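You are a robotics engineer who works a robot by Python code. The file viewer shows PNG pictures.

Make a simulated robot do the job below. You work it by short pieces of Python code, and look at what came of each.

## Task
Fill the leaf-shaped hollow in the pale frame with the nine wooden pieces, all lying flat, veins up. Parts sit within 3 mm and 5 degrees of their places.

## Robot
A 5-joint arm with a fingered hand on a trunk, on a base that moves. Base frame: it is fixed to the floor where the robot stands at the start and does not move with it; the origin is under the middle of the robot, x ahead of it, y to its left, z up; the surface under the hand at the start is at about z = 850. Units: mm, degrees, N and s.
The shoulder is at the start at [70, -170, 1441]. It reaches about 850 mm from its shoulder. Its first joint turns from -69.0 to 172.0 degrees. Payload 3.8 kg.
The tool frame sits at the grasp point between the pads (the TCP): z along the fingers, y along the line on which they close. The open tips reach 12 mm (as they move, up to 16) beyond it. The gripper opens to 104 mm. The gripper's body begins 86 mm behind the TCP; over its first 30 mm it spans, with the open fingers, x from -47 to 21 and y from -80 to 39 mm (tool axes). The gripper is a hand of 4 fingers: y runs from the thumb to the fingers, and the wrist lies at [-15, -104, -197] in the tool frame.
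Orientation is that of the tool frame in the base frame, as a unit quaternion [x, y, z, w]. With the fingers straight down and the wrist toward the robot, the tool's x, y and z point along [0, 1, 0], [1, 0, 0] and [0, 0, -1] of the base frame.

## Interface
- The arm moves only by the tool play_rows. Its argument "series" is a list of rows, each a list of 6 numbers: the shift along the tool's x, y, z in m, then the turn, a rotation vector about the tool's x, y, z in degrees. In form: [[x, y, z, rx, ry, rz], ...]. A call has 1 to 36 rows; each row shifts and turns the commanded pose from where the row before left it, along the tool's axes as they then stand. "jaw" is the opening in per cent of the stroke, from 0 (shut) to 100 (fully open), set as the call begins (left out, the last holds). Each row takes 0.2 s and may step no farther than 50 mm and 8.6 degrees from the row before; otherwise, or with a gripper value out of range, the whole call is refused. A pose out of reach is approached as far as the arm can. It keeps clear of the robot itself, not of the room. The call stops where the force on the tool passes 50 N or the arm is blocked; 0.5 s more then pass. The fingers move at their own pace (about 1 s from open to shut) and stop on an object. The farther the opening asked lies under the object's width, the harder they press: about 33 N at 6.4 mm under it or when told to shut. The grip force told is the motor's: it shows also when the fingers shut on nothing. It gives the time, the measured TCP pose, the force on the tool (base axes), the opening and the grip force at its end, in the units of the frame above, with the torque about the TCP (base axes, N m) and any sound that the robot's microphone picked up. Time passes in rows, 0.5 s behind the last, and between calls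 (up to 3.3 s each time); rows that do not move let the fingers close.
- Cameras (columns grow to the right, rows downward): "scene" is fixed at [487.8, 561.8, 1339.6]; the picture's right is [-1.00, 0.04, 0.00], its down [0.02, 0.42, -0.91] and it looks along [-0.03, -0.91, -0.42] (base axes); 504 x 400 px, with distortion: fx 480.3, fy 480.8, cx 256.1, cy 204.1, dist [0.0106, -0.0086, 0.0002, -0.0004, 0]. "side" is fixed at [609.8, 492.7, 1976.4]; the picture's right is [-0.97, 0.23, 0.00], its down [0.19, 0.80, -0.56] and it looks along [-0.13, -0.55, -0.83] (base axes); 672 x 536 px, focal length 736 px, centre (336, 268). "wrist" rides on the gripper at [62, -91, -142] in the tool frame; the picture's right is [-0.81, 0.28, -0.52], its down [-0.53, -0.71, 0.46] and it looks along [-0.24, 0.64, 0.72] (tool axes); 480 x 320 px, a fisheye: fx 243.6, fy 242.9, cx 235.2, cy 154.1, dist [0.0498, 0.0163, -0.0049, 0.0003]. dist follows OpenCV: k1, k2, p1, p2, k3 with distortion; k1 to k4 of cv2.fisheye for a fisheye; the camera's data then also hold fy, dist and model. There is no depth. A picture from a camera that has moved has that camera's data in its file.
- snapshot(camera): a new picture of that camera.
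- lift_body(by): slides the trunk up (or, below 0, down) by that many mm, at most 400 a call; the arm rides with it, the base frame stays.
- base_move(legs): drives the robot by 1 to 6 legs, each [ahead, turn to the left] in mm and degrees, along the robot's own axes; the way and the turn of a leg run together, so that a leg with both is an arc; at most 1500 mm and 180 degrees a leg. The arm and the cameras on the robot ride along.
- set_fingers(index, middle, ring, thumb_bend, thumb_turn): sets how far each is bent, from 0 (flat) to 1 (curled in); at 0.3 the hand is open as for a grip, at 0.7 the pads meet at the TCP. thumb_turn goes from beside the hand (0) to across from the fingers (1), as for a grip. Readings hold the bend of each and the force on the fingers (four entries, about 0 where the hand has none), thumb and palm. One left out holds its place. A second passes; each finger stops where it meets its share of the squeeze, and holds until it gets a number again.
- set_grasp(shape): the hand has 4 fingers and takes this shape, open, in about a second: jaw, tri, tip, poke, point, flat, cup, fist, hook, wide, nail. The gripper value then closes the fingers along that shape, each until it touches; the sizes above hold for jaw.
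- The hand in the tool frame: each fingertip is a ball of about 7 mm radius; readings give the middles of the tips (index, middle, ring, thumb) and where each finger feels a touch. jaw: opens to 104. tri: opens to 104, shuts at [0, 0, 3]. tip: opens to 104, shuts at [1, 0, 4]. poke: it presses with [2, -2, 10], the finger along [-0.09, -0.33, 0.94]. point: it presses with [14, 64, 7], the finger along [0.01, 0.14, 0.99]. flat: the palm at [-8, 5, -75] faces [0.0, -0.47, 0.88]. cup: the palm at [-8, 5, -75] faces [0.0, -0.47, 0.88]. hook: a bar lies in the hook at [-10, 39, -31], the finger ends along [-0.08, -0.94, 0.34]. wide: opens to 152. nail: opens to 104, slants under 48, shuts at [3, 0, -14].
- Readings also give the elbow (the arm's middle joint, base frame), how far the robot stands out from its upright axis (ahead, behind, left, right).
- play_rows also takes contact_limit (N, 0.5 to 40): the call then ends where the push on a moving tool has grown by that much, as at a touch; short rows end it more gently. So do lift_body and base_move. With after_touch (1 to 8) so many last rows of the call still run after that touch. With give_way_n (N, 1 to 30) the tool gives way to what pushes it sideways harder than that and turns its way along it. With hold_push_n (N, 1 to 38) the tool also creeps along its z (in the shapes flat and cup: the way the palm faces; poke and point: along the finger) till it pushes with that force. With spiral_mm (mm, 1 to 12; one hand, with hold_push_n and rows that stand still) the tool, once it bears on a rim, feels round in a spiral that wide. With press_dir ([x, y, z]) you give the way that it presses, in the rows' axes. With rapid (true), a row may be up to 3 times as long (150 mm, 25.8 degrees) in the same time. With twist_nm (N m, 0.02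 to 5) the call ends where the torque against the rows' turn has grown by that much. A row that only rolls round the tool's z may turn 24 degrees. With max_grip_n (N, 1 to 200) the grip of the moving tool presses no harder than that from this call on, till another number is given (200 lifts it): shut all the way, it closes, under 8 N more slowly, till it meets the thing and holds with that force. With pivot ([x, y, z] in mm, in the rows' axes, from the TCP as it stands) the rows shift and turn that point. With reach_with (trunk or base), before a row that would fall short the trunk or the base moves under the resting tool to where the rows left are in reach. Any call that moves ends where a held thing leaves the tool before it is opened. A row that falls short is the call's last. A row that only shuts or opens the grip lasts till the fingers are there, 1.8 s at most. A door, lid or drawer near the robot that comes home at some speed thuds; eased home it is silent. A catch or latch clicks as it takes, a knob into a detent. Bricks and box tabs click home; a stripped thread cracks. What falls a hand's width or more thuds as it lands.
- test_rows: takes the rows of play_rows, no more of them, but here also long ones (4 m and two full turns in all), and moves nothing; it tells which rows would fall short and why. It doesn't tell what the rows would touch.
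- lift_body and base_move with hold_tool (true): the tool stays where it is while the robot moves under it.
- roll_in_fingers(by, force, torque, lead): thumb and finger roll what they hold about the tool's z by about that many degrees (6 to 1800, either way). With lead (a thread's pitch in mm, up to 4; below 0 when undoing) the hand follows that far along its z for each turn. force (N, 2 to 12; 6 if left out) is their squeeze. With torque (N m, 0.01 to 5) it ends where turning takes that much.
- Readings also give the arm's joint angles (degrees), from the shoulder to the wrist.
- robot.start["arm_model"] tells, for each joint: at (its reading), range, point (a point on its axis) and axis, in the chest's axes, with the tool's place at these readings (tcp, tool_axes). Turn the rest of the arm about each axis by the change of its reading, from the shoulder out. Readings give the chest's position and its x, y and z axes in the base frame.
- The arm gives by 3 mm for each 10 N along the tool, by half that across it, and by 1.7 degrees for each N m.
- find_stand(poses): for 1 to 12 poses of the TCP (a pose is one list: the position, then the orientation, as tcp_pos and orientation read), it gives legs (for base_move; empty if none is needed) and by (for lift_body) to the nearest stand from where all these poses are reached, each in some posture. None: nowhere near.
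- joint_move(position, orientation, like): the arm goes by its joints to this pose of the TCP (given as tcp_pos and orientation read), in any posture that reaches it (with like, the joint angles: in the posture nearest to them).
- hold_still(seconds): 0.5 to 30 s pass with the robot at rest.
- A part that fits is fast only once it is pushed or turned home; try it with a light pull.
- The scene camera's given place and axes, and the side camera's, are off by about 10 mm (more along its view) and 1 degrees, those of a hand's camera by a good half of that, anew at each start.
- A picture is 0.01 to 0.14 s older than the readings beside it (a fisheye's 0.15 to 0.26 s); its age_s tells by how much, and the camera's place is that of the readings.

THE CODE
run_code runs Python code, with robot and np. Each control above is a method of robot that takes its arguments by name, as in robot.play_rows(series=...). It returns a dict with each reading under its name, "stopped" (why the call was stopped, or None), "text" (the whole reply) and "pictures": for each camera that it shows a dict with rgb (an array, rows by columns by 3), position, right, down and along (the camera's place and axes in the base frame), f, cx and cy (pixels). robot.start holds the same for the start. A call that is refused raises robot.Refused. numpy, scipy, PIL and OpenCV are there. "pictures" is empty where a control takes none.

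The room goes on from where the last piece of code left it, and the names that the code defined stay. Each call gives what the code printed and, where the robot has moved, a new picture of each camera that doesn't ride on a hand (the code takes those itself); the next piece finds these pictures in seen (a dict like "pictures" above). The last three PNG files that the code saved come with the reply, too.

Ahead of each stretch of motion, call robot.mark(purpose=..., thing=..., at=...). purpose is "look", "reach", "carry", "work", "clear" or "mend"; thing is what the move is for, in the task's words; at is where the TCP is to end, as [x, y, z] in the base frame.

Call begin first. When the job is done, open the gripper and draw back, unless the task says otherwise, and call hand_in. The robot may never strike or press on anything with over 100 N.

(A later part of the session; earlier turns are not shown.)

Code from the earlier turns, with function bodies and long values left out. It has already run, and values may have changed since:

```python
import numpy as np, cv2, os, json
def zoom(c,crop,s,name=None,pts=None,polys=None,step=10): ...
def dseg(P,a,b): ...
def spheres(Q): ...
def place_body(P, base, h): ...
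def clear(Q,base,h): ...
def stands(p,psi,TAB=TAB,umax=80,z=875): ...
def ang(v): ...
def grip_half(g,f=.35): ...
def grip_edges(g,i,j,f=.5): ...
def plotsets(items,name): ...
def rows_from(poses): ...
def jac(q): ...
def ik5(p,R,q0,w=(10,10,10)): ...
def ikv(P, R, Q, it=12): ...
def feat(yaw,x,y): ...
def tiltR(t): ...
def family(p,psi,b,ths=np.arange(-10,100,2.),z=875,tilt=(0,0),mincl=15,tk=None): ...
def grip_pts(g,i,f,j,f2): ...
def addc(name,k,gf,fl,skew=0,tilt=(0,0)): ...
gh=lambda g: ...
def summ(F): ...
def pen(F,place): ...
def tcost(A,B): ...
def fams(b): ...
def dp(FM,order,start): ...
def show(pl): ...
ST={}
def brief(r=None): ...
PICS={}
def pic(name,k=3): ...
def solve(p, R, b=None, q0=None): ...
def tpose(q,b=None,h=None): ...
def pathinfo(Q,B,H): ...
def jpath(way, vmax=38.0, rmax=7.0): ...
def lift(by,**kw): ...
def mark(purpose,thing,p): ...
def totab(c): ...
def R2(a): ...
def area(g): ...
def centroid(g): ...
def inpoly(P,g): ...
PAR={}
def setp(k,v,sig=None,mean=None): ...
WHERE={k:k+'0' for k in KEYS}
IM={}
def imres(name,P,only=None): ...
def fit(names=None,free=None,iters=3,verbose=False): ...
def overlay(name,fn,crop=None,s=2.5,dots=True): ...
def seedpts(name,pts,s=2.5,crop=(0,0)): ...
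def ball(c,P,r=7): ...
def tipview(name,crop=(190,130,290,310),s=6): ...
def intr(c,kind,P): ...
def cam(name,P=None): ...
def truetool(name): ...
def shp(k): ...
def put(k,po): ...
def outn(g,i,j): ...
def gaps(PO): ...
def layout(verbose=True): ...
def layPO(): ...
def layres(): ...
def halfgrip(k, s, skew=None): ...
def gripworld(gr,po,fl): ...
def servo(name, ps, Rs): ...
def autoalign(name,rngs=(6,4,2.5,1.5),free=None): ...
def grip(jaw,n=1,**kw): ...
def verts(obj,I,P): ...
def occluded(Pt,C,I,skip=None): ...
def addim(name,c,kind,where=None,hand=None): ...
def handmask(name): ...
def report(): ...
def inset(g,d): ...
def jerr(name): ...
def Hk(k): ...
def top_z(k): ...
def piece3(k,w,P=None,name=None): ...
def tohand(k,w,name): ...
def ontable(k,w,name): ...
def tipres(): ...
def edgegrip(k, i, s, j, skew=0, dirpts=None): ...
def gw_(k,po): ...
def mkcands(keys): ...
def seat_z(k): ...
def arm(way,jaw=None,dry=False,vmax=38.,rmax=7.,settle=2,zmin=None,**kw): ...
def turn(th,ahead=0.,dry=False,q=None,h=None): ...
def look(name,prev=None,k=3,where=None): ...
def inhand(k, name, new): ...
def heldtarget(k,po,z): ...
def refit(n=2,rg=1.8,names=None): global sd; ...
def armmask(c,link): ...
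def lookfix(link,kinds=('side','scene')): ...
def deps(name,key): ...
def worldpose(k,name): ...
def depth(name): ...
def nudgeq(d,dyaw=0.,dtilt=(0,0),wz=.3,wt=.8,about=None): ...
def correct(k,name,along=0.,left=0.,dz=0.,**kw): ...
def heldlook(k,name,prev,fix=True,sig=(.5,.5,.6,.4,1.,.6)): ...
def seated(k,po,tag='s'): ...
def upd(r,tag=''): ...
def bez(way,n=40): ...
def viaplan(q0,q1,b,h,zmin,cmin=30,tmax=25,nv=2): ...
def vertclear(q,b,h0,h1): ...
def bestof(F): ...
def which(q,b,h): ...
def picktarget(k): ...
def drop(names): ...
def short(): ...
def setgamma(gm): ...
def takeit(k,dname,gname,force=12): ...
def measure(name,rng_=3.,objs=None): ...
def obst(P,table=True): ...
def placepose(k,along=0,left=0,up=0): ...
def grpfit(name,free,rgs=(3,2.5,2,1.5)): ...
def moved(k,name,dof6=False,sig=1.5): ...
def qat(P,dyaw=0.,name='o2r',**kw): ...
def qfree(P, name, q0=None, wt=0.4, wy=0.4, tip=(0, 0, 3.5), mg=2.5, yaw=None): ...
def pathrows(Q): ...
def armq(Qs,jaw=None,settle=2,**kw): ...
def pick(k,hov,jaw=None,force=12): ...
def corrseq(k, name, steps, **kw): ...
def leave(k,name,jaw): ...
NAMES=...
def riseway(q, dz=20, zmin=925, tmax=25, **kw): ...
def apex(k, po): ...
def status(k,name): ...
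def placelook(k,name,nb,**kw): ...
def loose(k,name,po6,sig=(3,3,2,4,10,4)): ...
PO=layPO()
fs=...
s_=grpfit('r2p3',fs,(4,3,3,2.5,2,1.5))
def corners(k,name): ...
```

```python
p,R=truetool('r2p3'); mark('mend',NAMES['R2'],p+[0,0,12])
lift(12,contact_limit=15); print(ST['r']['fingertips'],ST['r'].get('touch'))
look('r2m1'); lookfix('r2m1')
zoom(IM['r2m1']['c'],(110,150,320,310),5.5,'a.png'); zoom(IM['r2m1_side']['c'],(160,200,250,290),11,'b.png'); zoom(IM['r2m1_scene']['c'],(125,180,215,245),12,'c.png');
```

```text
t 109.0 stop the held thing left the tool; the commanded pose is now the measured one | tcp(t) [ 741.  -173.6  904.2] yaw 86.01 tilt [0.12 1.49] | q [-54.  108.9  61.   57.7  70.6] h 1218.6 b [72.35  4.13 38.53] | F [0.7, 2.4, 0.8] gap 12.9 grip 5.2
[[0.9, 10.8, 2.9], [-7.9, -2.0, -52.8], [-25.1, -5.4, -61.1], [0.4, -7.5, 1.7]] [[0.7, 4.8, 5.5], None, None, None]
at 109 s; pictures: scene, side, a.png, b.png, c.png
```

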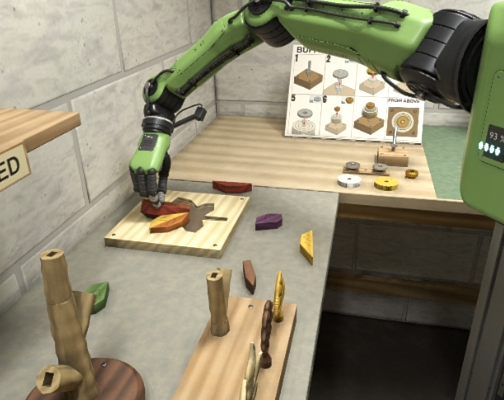

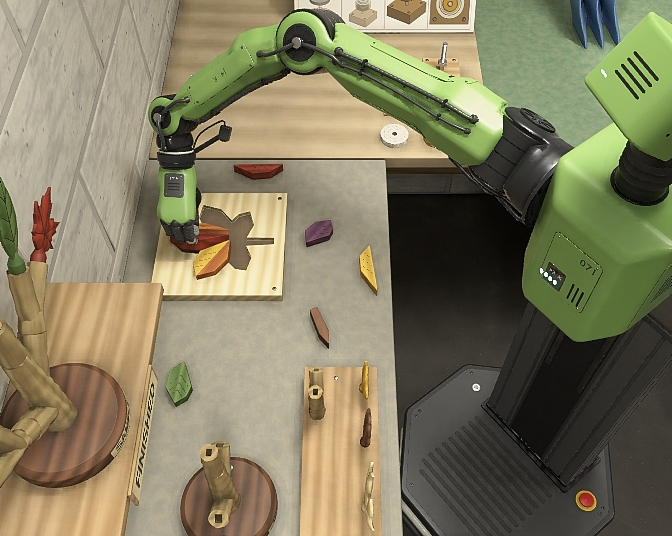

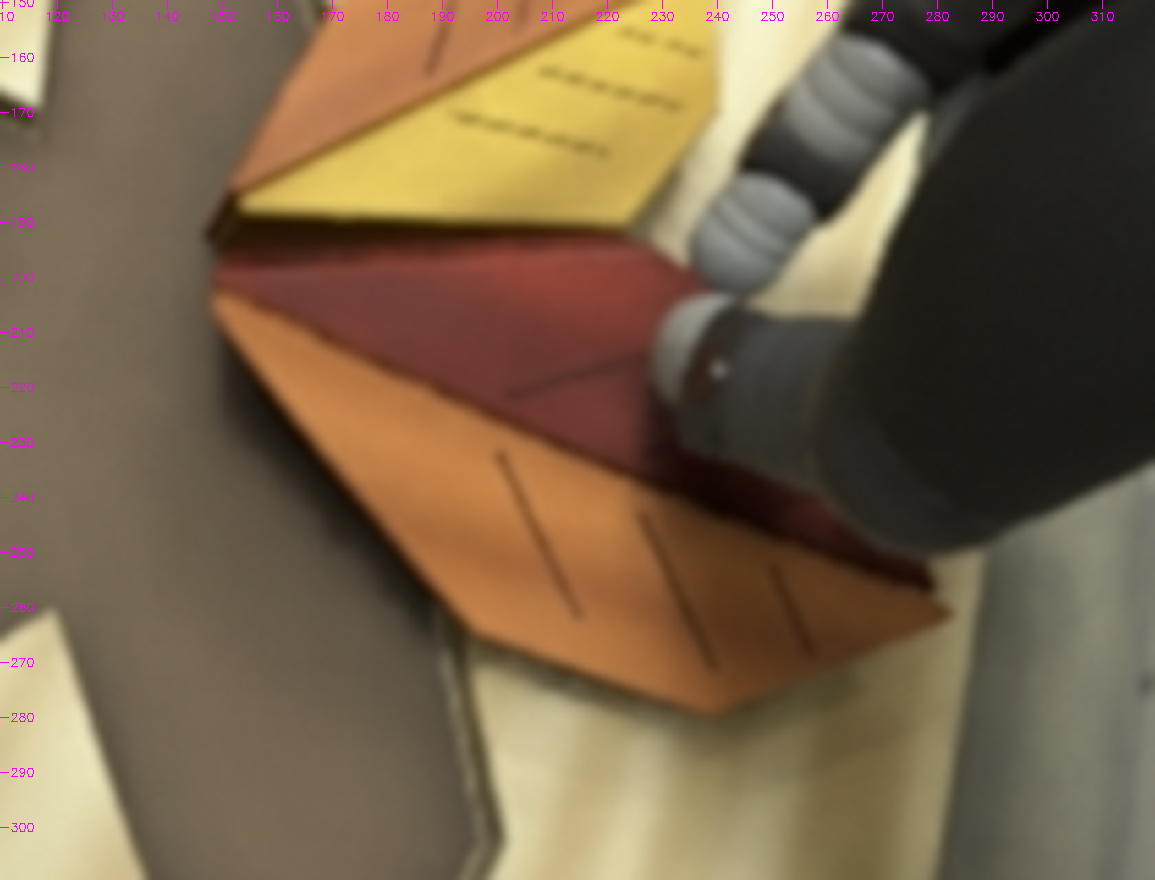

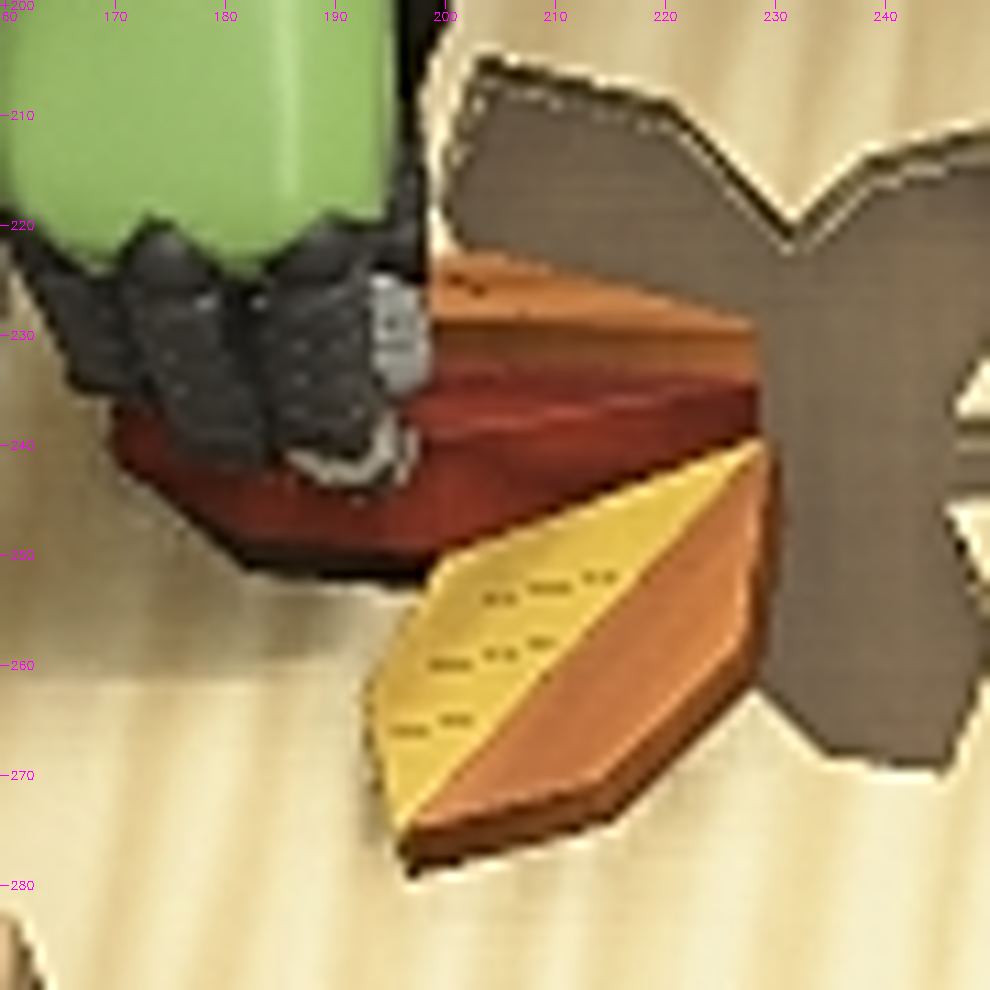

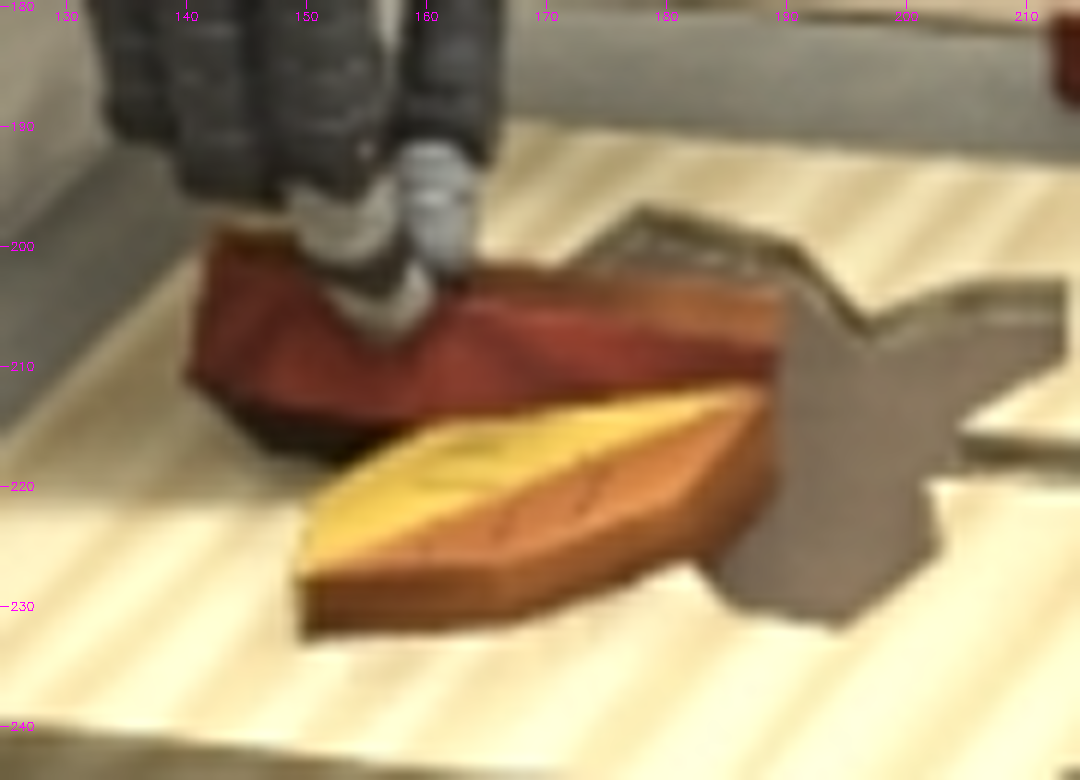

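```python
q=nudgeq(np.array([0,1.5,12.]),wz=1,wt=.3)
armq([ST['q']*.5+q*.5,q],jaw=24,settle=3)
look('r2m2'); lookfix('r2m2')
zoom(IM['r2m2']['c'],(110,150,320,310),5.5,'a.png'); zoom(IM['r2m2_side']['c'],(160,200,250,290),11,'b.png'); zoom(IM['r2m2_scene']['c'],(125,180,215,245),12,'c.png');
```

```text
nudge [ 0.   1.5 12. ] [1.04 1.34 0.01] dq [ 0.81  0.26 -1.38  3.03  1.41]
armq: 5 rows, clearance 51
t 110.3 stop None | tcp(t) [ 742.4 -173.9  916.9] yaw 86.11 tilt [-0.53  2.52] | q [-53.2 109.1  59.6  60.5  71.8] h 1218.6 b [72.34  4.12 38.53] | F [0.5, -0.2, -0.1] gap 23.1 grip 0.1
   mean force [-0.21, -0.2, 0.42] touch None
at 110 s; pictures: scene, side, a.png, b.png, c.png
```

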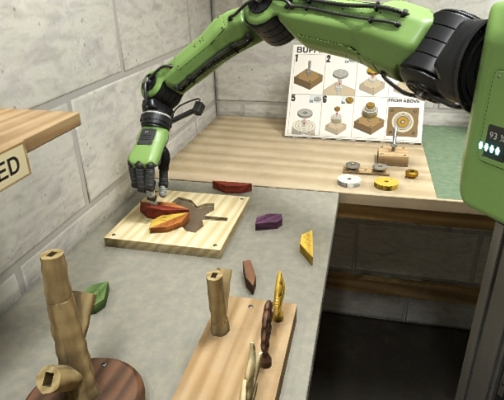

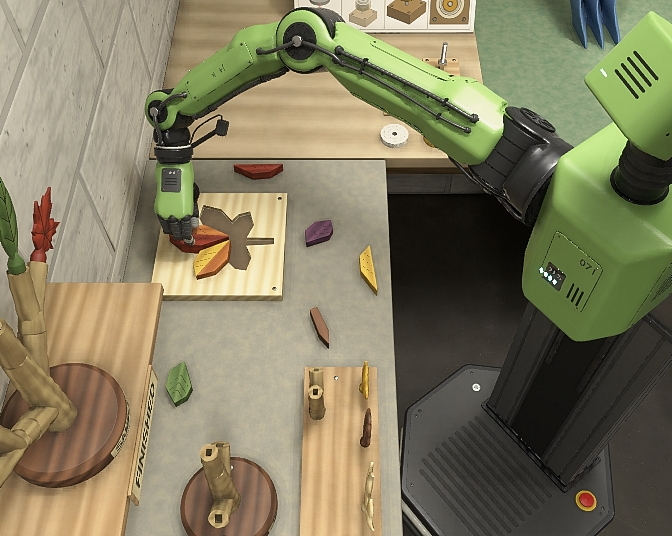

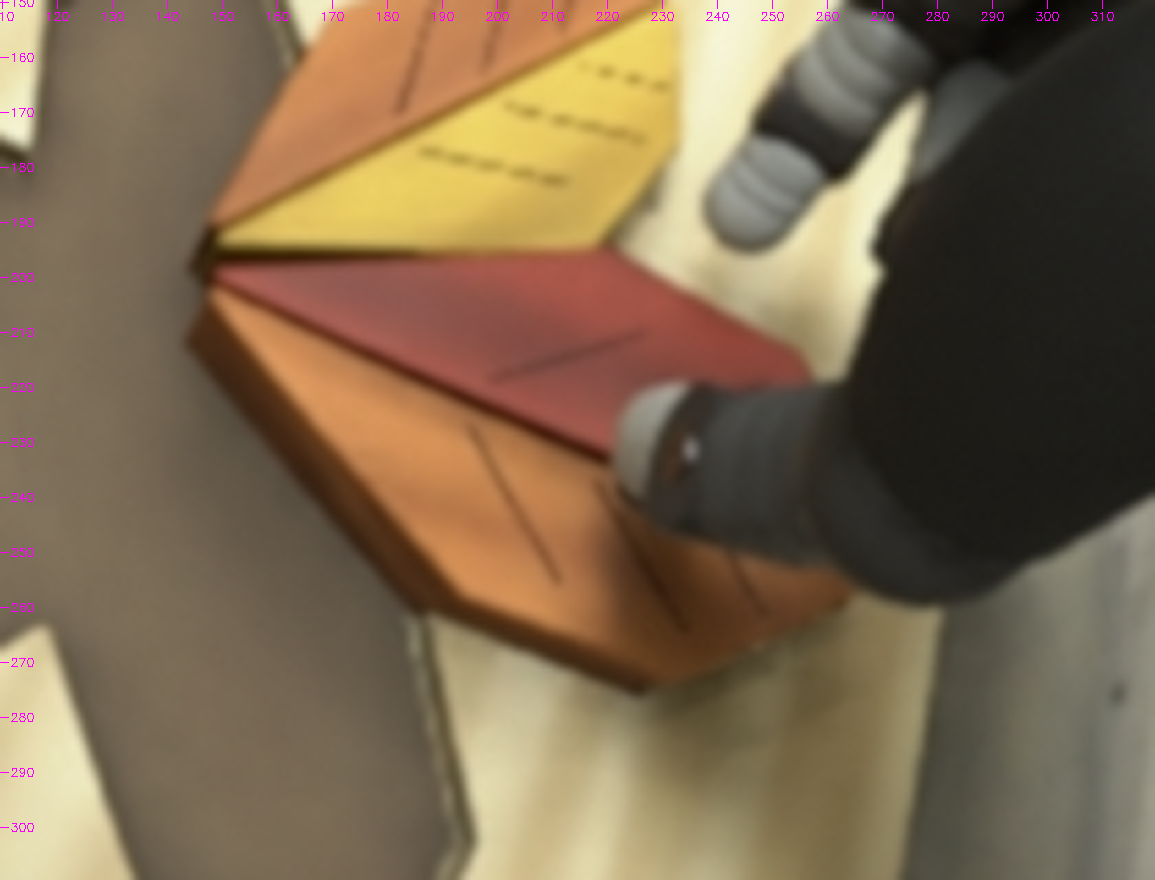

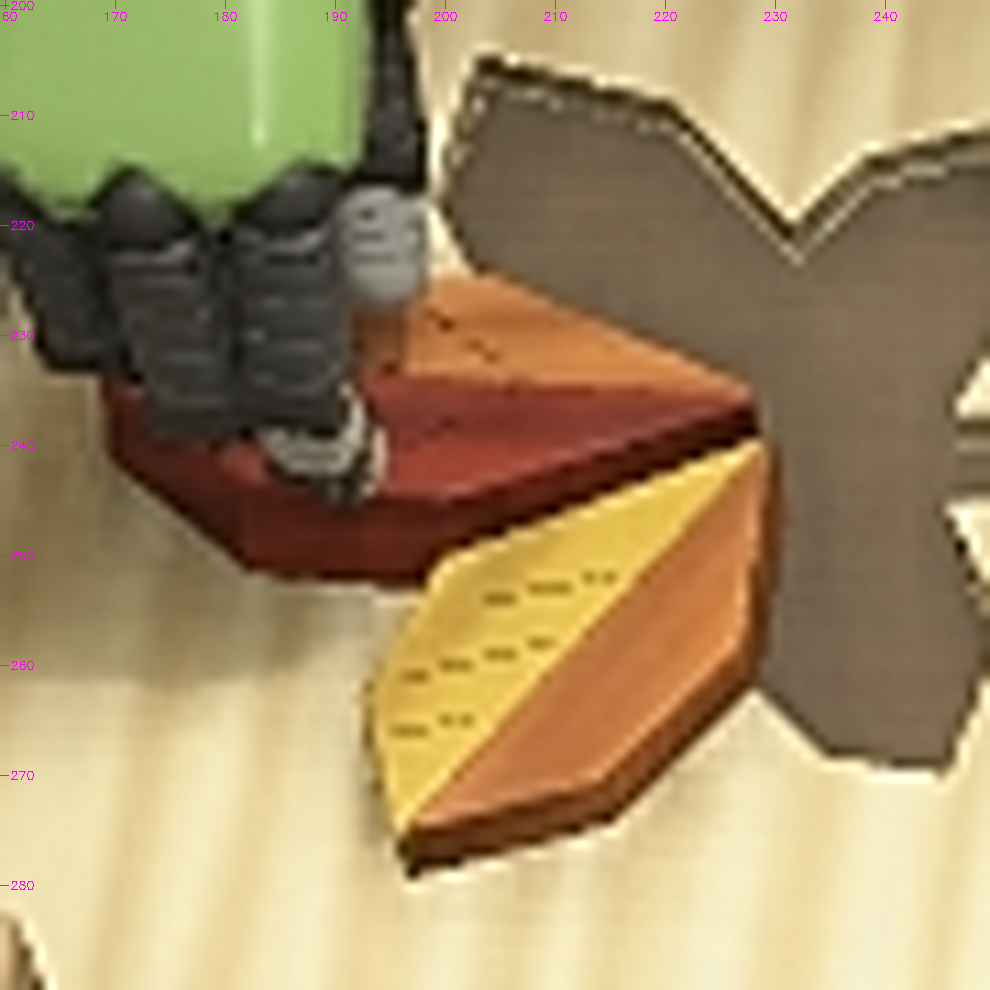

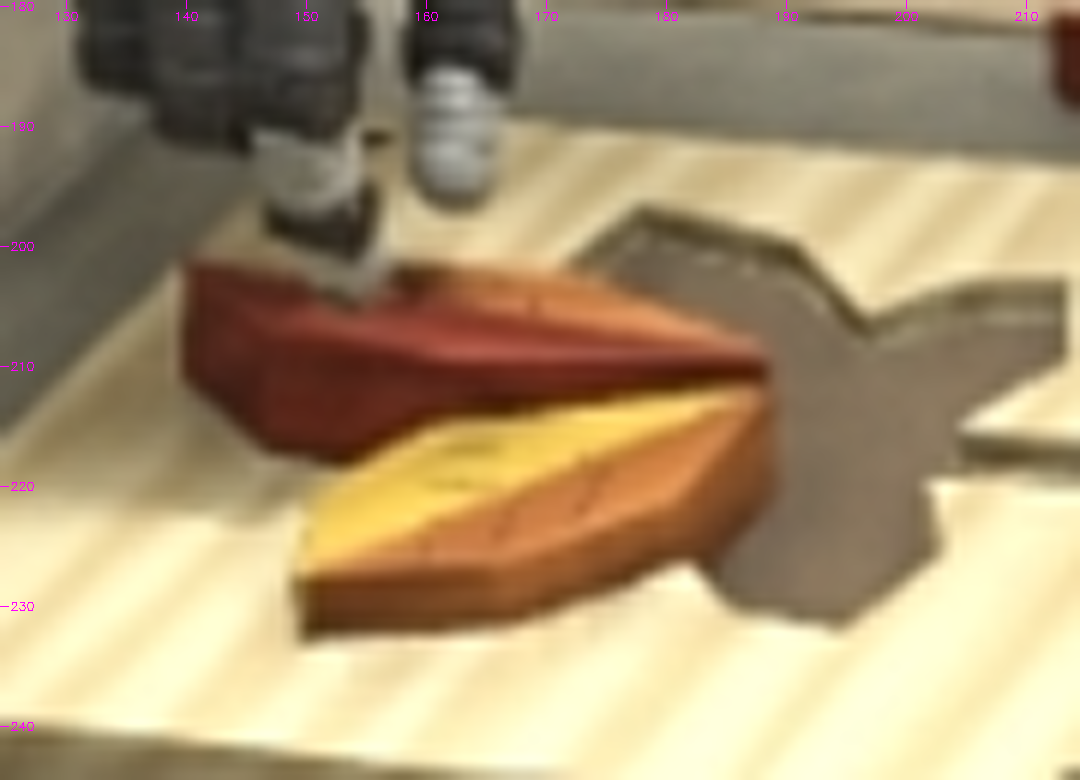

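```python
fs=[loose('R2','r2m2',[PO['R2'][0],PO['R2'][1]-1,PO['R2'][2],3.5,5,-2.5],(3,3,2,4,8,4)),loose('O1','r2m2',[PO['O1'][0],PO['O1'][1]-.7,PO['O1'][2],0,0,0],(2,2,2,2,4,2))]
autoalign('r2m2',(3,2),['e_r2m2'])
s_=grpfit('r2m2',fs,(4,4,3,3,2.5,2,1.5)); print([PAR[f] for f in fs],[s_[f] for f in fs]); corners('R2','r2m2'); corners('O1','r2m2')
overlay('r2m2','a.png',(130,150,320,300),6); overlay('r2m2_side','b.png',(160,200,250,290),11); overlay('r2m2_scene','c.png',(125,180,215,245),12)
```

```text
r2m2 n 535 med px 0.21 e [-0.63 -0.   -0.62  0.15  0.17 -0.04]
[array([ 739.69, -176.93,   -3.13,    4.88,    7.29,   -2.86]), array([ 740.07, -198.17,    0.02,   -0.92,   -0.58,    0.32])] [array([0.21, 0.09, 0.2 , 0.15, 0.56, 0.32]), array([0.15, 0.1 , 0.22, 0.24, 0.4 , 0.48])]
R2 top (along,left,z) [[-1.3, 0.1, 17.1], [-0.8, -1.5, 23.3], [-0.9, -2.4, 24.6], [-1.5, -2.9, 22.7]] 
   bottom [[-0.1, 3.1, -6.5], [0.5, 1.5, -0.3], [0.3, 0.6, 1.0], [-0.2, 0.1, -0.9]]
O1 top (along,left,z) [[-0.3, -2.5, 14.6], [0.7, -0.5, 14.5], [0.6, 0.8, 14.3], [-0.4, 2.0, 13.9]] 
   bottom [[-0.4, -2.7, -7.9], [0.5, -0.7, -7.9], [0.5, 0.6, -8.1], [-0.5, 1.8, -8.5]]
at 110 s; pictures: a.png, b.png, c.png
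```

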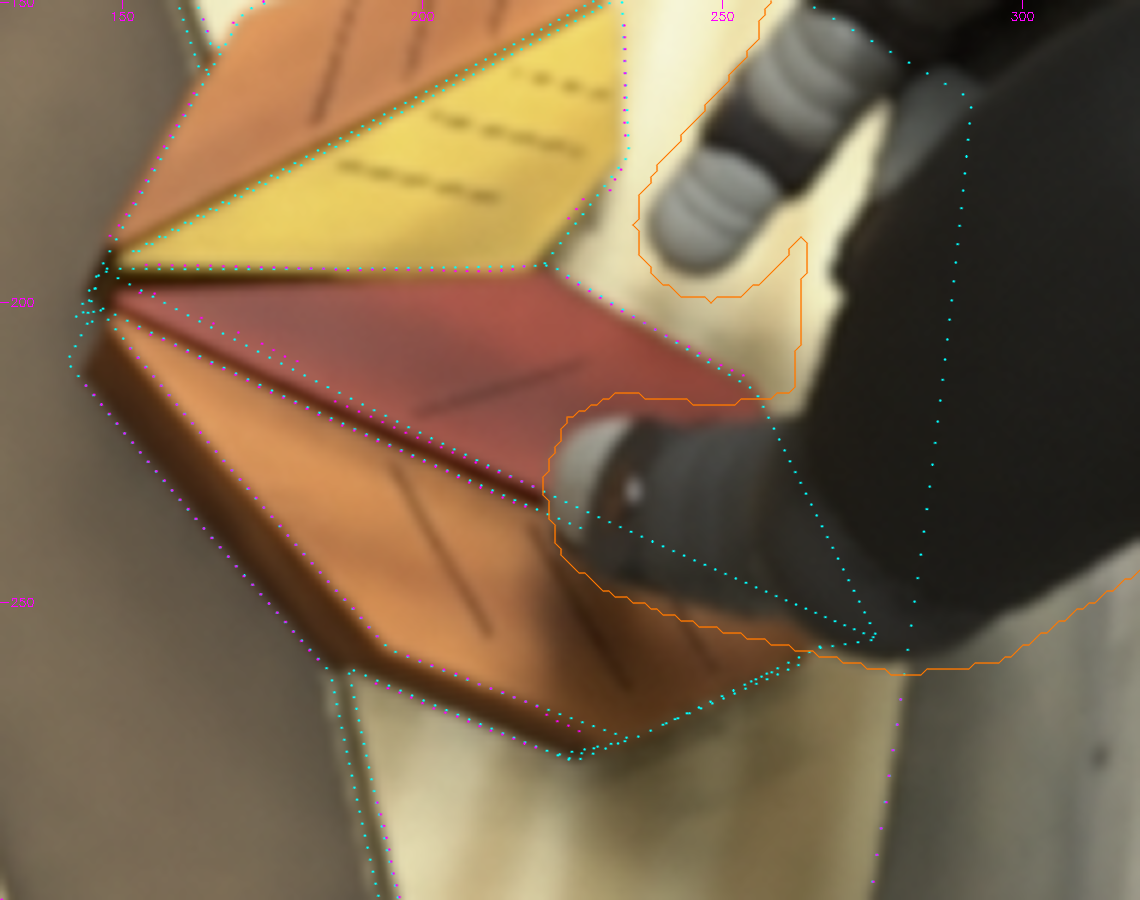

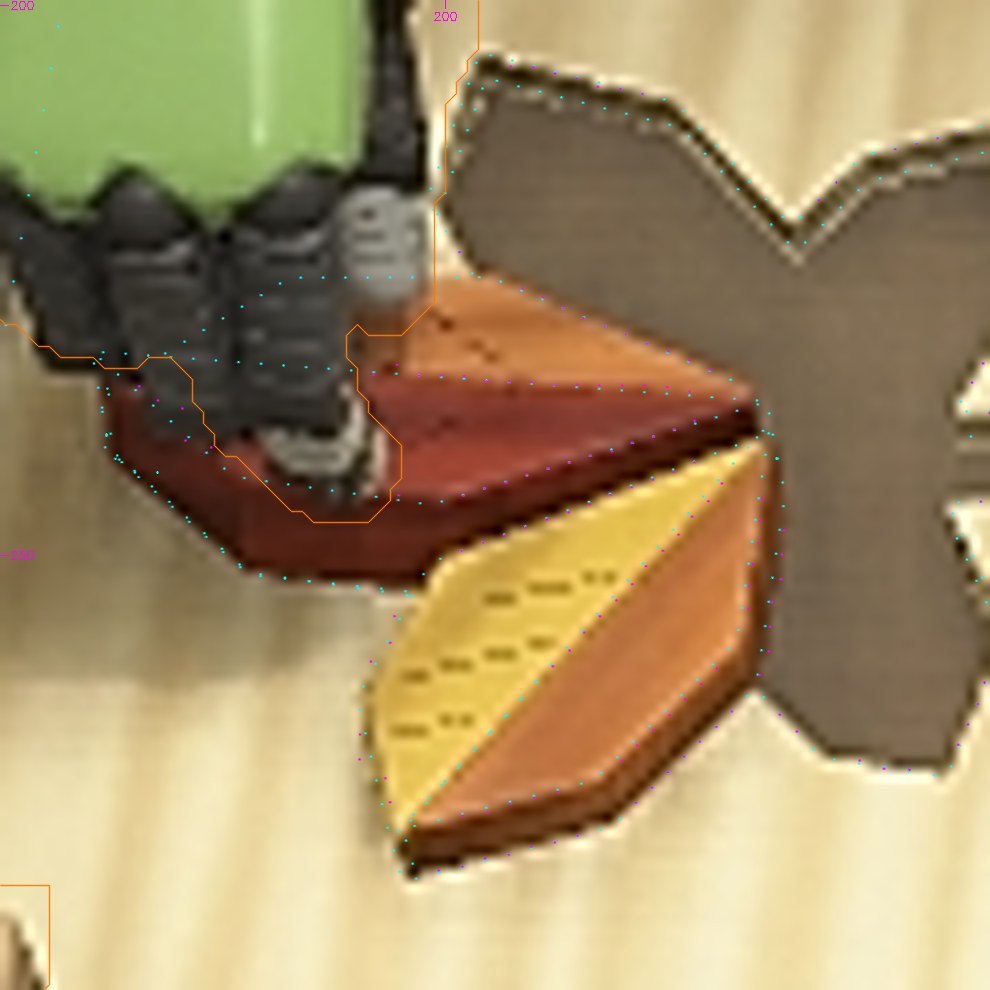

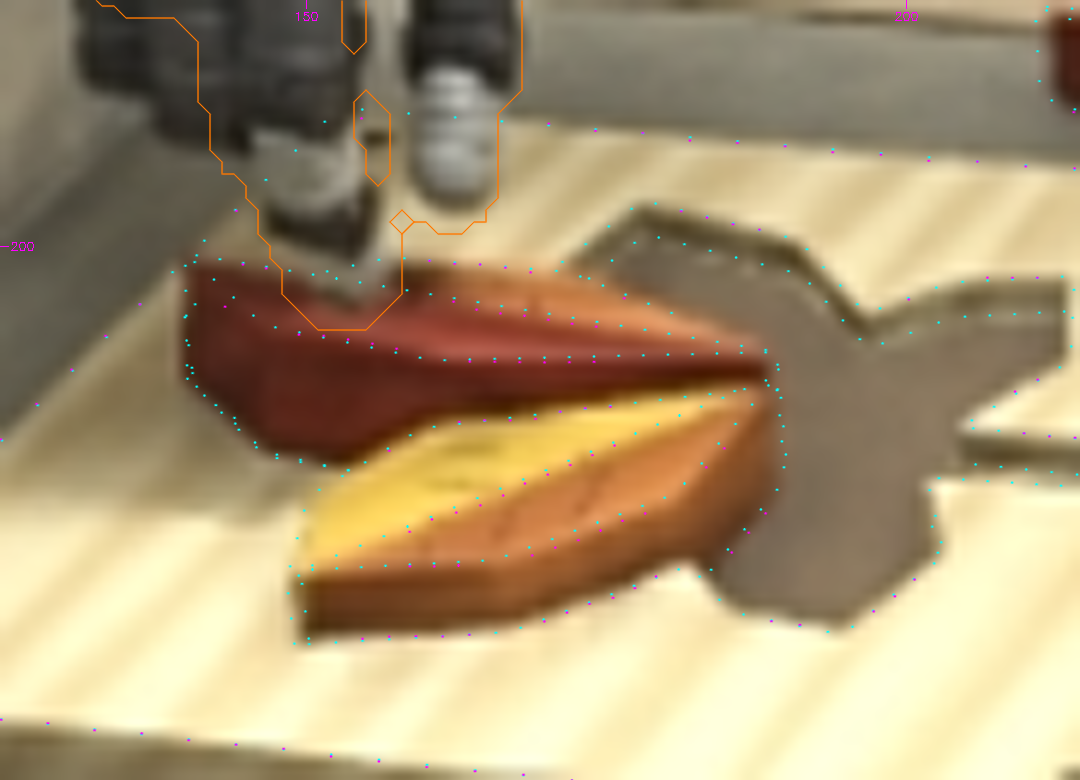

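```python
import inspect
overlay('r2m2','a.png',s=2.5)
zoom(IM['r2m2']['c'],(0,0,480,320),2.5,'b.png',step=50)
print(list(IM))
corners('R2','r2m2'); corners('O1','r2m2'); status('R2','r2m2'); status('O1','r2m2')
```

```text
['side0', 'scene0', 'w1', 'y1h', 'y1m', 'y1b', 'y1g', 'y1c', 'y1p1', 'y1p1_side', 'y1p1_scene', 'y1r', 'y1r_side', 'y1r_scene', 'o2b', 'o2h', 'o2h_side', 'o2h_scene', 'o2d', 'o2g', 'o2p1', 'o2p1_side', 'o2p1_scene', 'o1a', 'o1a_side', 'o1a_scene', 'o1h', 'o1hd', 'o1g', 'o1p1', 'o1p1_side', 'o1p1_scene', 'r2a', 'r2a_side', 'r2a_scene', 'r2h', 'r2hd', 'r2g', 'r2c', 'r2c_side', 'r2c_scene', 'r2p1', 'r2p1_side', 'r2p1_scene', 'r2p2', 'r2p2_side', 'r2p2_scene', 'r2p3', 'r2p3_side', 'r2p3_scene', 'r2m1', 'r2m1_side', 'r2m1_scene', 'r2m2', 'r2m2_side', 'r2m2_scene']
R2 top (along,left,z) [[-1.3, 0.1, 17.1], [-0.8, -1.5, 23.3], [-0.9, -2.4, 24.6], [-1.5, -2.9, 22.7]] 
   bottom [[-0.1, 3.1, -6.5], [0.5, 1.5, -0.3], [0.3, 0.6, 1.0], [-0.2, 0.1, -0.9]]
O1 top (along,left,z) [[-0.3, -2.5, 14.6], [0.7, -0.5, 14.5], [0.6, 0.8, 14.3], [-0.4, 2.0, 13.9]] 
   bottom [[-0.4, -2.7, -7.9], [0.5, -0.7, -7.9], [0.5, 0.6, -8.1], [-0.5, 1.8, -8.5]]
R2 off place: along -0.24 left 0.63 turn -1.53 | underside over rim [-6.5 -0.3  1.  -0.9]
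   wall {1: [-0.1, 0.8], 2: [0.7, 1.8]} neighbours {('O1', 'R2'): [6.1, -1.3], ('R2', 'Y1'): [0.3, 1.3]}
   apex 1.3
O1 off place: along -0.02 left -0.26 turn 2.28 | underside over rim [-7.9 -7.9 -8.1 -8.5]
   wall {1: [0.3, 1.7], 2: [0.8, 2.4]} neighbours {('O1', 'R2'): [3.8, -3.0]}
   apex 1.3
at 110 s; pictures: a.png, b.png
```

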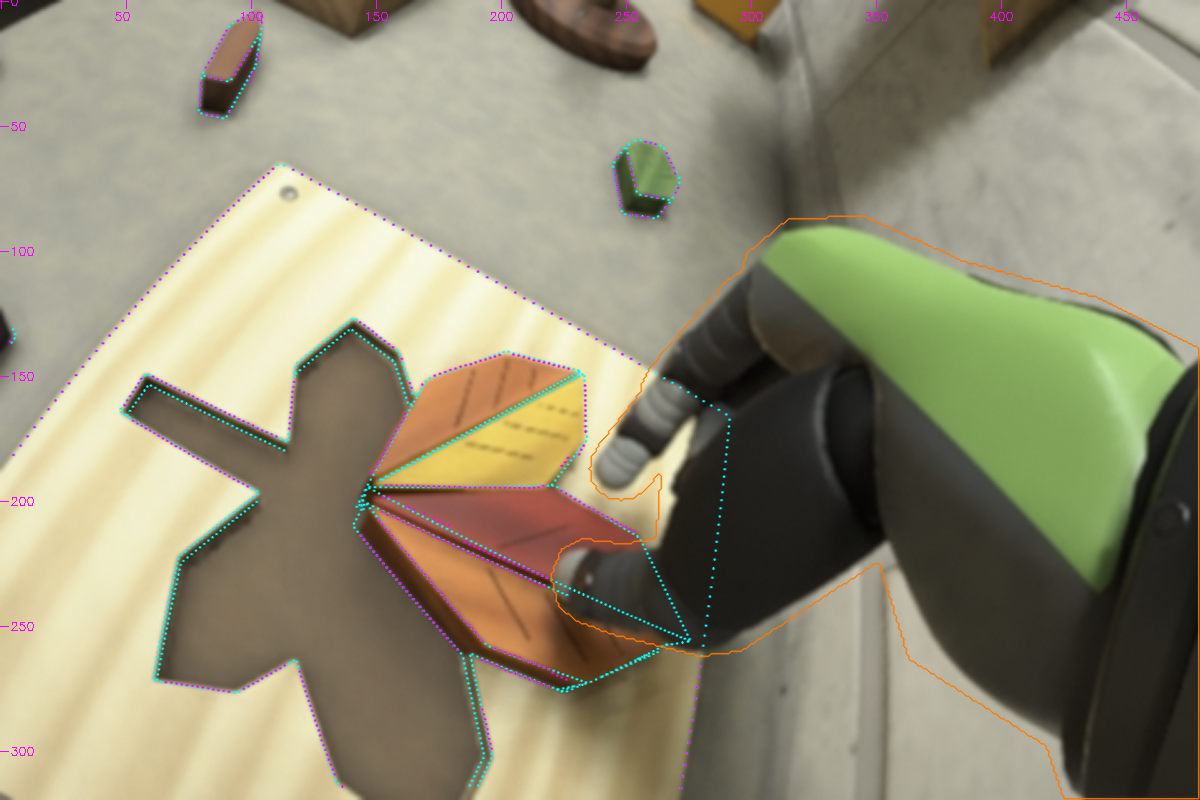

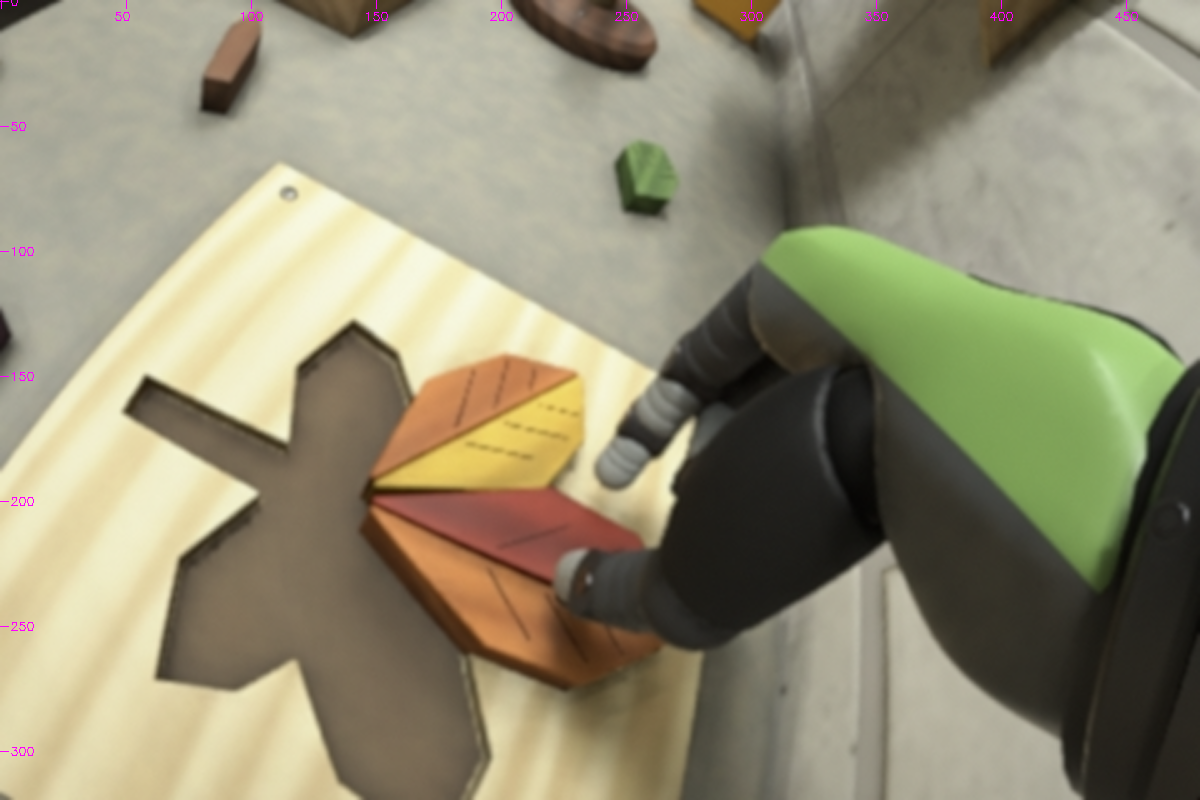

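```python
zr=PAR['zt'][0]+PAR['Hf'][0]; LP=layPO()
gR=put('R2',LP['R2']); gO=put('O1',LP['O1']); gY=put('Y1',LP['Y1'])
print('R2',gR.round(1).tolist(),LP['R2']); print('O1',gO.round(1).tolist()); print('Y1',gY.round(1).tolist())
e=gR[2]-gR[1]; L=np.linalg.norm(e); e/=L; n=np.array([-e[1],e[0]]); n*=np.sign(n@(gR[1]-gR[3])); print('edge',L,e,n,ang(n))
print(ST['r']['fingertips'],ST['r']['finger_gap'])
for nm in PICS:
    P=PICS[nm]
    ft=P.get('tips',None)
print(PICS['r2m2'].keys())
for nm in PICS:
    r=PICS[nm].get('r')
    if r is not None: print(nm,r['finger_gap'],r['fingertips'])
p,R=truetool('r2m2'); print(p,ang(R[:,1]),tpose(ST['q'])[0])
zoom(IM['r2m2_side']['c'],(200,120,400,280),6,'a.png',step=20)
zoom(IM['r2m2_scene']['c'],(80,130,240,250),7,'b.png',step=20)
```

```text
R2 [[679.9, -184.8], [732.3, -157.6], [765.5, -161.6], [793.3, -188.2]] [ 740.9  -175.38   -1.94]
O1 [[680.9, -186.3], [728.4, -212.3], [762.6, -213.3], [792.8, -189.7]]
Y1 [[679.2, -183.7], [732.5, -155.9], [741.0, -128.5], [731.9, -100.7]]
edge 33.423690762436934 [ 0.99 -0.12] [0.12 0.99] 83.0812042675965
[[0.8, 18.8, 4.4], [-9.8, -4.7, -47.0], [-26.0, -7.6, -55.4], [0.1, -19.7, 2.8]] 23.1
dict_keys(['position', 'right', 'down', 'along', 'f', 'cx', 'cy', 'fy', 'dist', 'model', 'age_s', 'rgb', 'sd', 'r', 'p', 'R', 'q', 'b', 'h'])
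start 103.5 [[5.4, 58.0, 3.4], [-11.0, 58.8, 4.2], [-28.2, 59.0, -0.1], [0.5, -58.8, 1.8]]
w1 104.1 [[-0.5, 57.9, 1.4], [-9.5, -2.9, -47.7], [-24.9, -6.9, -55.2], [-0.2, -59.9, 2.4]]
y1h 45.9 [[0.9, 31.7, 4.4], [-9.5, -2.9, -47.7], [-24.9, -6.9, -55.2], [0.3, -32.2, 3.1]]
y1m 45.9 [[0.9, 31.7, 4.4], [-9.5, -2.9, -47.7], [-24.9, -6.9, -55.2], [0.3, -32.2, 3.1]]
y1b 45.9 [[0.9, 31.7, 4.4], [-9.5, -2.9, -47.7], [-24.9, -6.9, -55.2], [0.3, -32.2, 3.1]]
y1g 26.3 [[0.1, 18.9, 2.6], [-8.9, -3.1, -50.1], [-25.4, -7.7, -58.1], [-0.3, -17.8, 3.4]]
y1c 24.5 [[-0.8, 19.1, 4.0], [-8.8, -2.9, -58.0], [-24.3, -4.4, -64.0], [-0.8, -16.5, 2.2]]
y1p0 24.5 [[-0.8, 19.1, 4.0], [-8.4, -1.5, -59.3], [-25.0, -4.0, -65.1], [-0.8, -16.5, 2.2]]
y1p1 24.5 [[-0.8, 19.1, 4.0], [-8.4, -1.5, -59.3], [-25.0, -4.0, -65.1], [-0.8, -18.2, 1.6]]
y1p2 24.5 [[-0.8, 19.1, 4.0], [-8.4, -1.5, -59.3], [-25.0, -4.0, -65.1], [-0.8, -18.2, 1.6]]
y1p3 24.4 [[-0.8, 19.1, 4.0], [-8.4, -1.5, -59.3], [-25.0, -4.0, -65.1], [0.0, -18.0, 3.1]]
y1p4 24.4 [[0.0, 18.3, 3.6], [-8.4, -1.5, -59.3], [-25.0, -4.0, -65.1], [0.0, -18.0, 3.1]]
y1r 44.6 [[0.2, 28.9, 4.0], [-9.1, -2.9, -46.4], [-25.1, -7.1, -54.7], [0.0, -29.7, 3.6]]
o2a 40.9 [[-0.2, 26.7, 3.5], [-9.1, -2.9, -46.4], [-25.1, -7.1, -54.7], [-0.1, -28.2, 3.2]]
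o2b 40.9 [[-0.2, 26.7, 3.5], [-9.1, -2.9, -46.4], [-25.1, -7.1, -54.7], [-0.1, -28.2, 3.2]]
o2h 40.9 [[-0.2, 26.7, 3.5], [-9.1, -2.9, -46.4], [-25.1, -7.1, -54.7], [-0.1, -28.2, 3.2]]
o2d 40.9 [[-0.2, 26.7, 3.5], [-9.1, -2.9, -46.4], [-25.1, -7.1, -54.7], [-0.1, -28.2, 3.2]]
o2g 21.1 [[-0.2, 16.4, 4.1], [-8.6, -3.1, -49.1], [-25.6, -7.5, -57.7], [0.3, -15.9, 3.2]]
o2c 19.1 [[0.4, 16.1, 4.2], [-7.7, -2.4, -58.7], [-25.5, -3.6, -66.0], [0.3, -15.9, 3.2]]
o2t 19.1 [[0.4, 16.1, 4.2], [-7.7, -2.4, -58.7], [-25.5, -3.6, -66.0], [0.3, -15.9, 3.2]]
o2p1 19.2 [[0.4, 16.1, 4.2], [-7.7, -2.4, -58.7], [-25.5, -3.6, -66.0], [0.3, -15.9, 3.2]]
o2p2 18.9 [[0.4, 16.1, 4.2], [-7.7, -2.4, -58.7], [-25.5, -3.6, -66.0], [0.3, -15.9, 3.2]]
o2p3 18.9 [[0.4, 16.1, 4.2], [-7.7, -2.4, -58.7], [-25.5, -3.6, -66.0], [0.3, -15.9, 3.2]]
o2r 30.4 [[0.3, 22.4, 3.5], [-8.2, -4.1, -48.1], [-25.4, -6.8, -54.5], [-0.2, -23.7, 2.4]]
o2u 0.0 [[1.6, 3.7, 3.8], [-7.9, -2.9, -57.3], [-25.4, -4.9, -65.0], [0.1, -6.3, 3.1]]
o2v 0.0 [[1.8, 1.8, 3.5], [-8.1, -3.8, -53.6], [-25.1, -5.8, -62.6], [-0.4, -5.9, 3.5]]
o1a 0.0 [[1.7, 0.8, 2.8], [-9.1, -3.5, -48.1], [-24.1, -6.9, -55.3], [-0.1, -6.8, 4.5]]
o1h 0.0 [[1.7, 0.8, 2.8], [-9.1, -3.5, -48.1], [-24.1, -6.9, -55.3], [-0.1, -6.8, 4.5]]
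o1hd 44.5 [[-0.2, 28.9, 4.2], [-9.1, -3.5, -48.1], [-24.1, -6.9, -55.3], [-0.4, -29.9, 3.1]]
o1g 23.6 [[1.3, 18.2, 4.0], [-8.7, -2.9, -51.6], [-25.0, -6.5, -60.5], [-1.3, -17.2, 2.1]]
o1p1 22.7 [[1.3, 18.2, 4.0], [-8.9, -2.1, -59.4], [-25.7, -4.6, -65.4], [0.4, -16.6, 2.2]]
o1p2 23.3 [[1.3, 18.2, 4.0], [-8.9, -2.1, -59.4], [-25.7, -4.6, -65.4], [0.4, -16.6, 2.2]]
o1p3 23.6 [[0.7, 16.7, 3.7], [-8.9, -2.1, -59.4], [-25.7, -4.6, -65.4], [0.4, -16.6, 2.2]]
o1p4 22.8 [[0.7, 16.9, 3.2], [-8.9, -2.1, -59.4], [-25.7, -4.6, -65.4], [1.1, -18.7, 2.3]]
r2a 45.7 [[-0.5, 29.2, 4.3], [-8.8, -4.1, -47.3], [-24.8, -6.9, -56.9], [0.0, -31.1, 3.4]]
r2h 45.7 [[-0.5, 29.2, 4.3], [-8.8, -4.1, -47.3], [-24.8, -6.9, -56.9], [0.0, -31.1, 3.4]]
r2hd 45.7 [[-0.5, 29.2, 4.3], [-8.8, -4.1, -47.3], [-24.8, -6.9, -56.9], [0.0, -31.1, 3.4]]
r2g 26.3 [[-0.4, 19.3, 3.0], [-8.7, -4.4, -51.8], [-24.0, -7.4, -60.0], [0.2, -18.3, 2.8]]
r2c 26.3 [[-0.4, 19.3, 3.0], [-7.9, -3.3, -58.4], [-25.6, -5.4, -64.5], [0.2, -18.3, 2.8]]
r2p1 26.3 [[-0.4, 19.3, 3.0], [-7.9, -3.3, -58.4], [-25.6, -5.4, -64.5], [0.2, -18.3, 2.8]]
r2p2 24.7 [[-0.4, 19.3, 3.0], [-8.0, -2.3, -58.8], [-25.2, -4.4, -66.0], [-0.7, -18.8, 2.8]]
r2p3 16.1 [[2.1, 11.5, 3.1], [-7.5, -3.3, -55.1], [-24.6, -4.9, -63.5], [-0.3, -8.1, 0.8]]
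r2m1 12.9 [[0.9, 10.8, 2.9], [-7.9, -2.0, -52.8], [-25.1, -5.4, -61.1], [0.4, -7.5, 1.7]]
r2m2 23.1 [[0.8, 18.8, 4.4], [-9.8, -4.7, -47.0], [-26.0, -7.6, -55.4], [0.1, -19.7, 2.8]]
[ 741.89 -173.31  915.83] 86.0534364516512 [ 742.36 -171.45  920.28]
at 110 s; pictures: a.png, b.png
```

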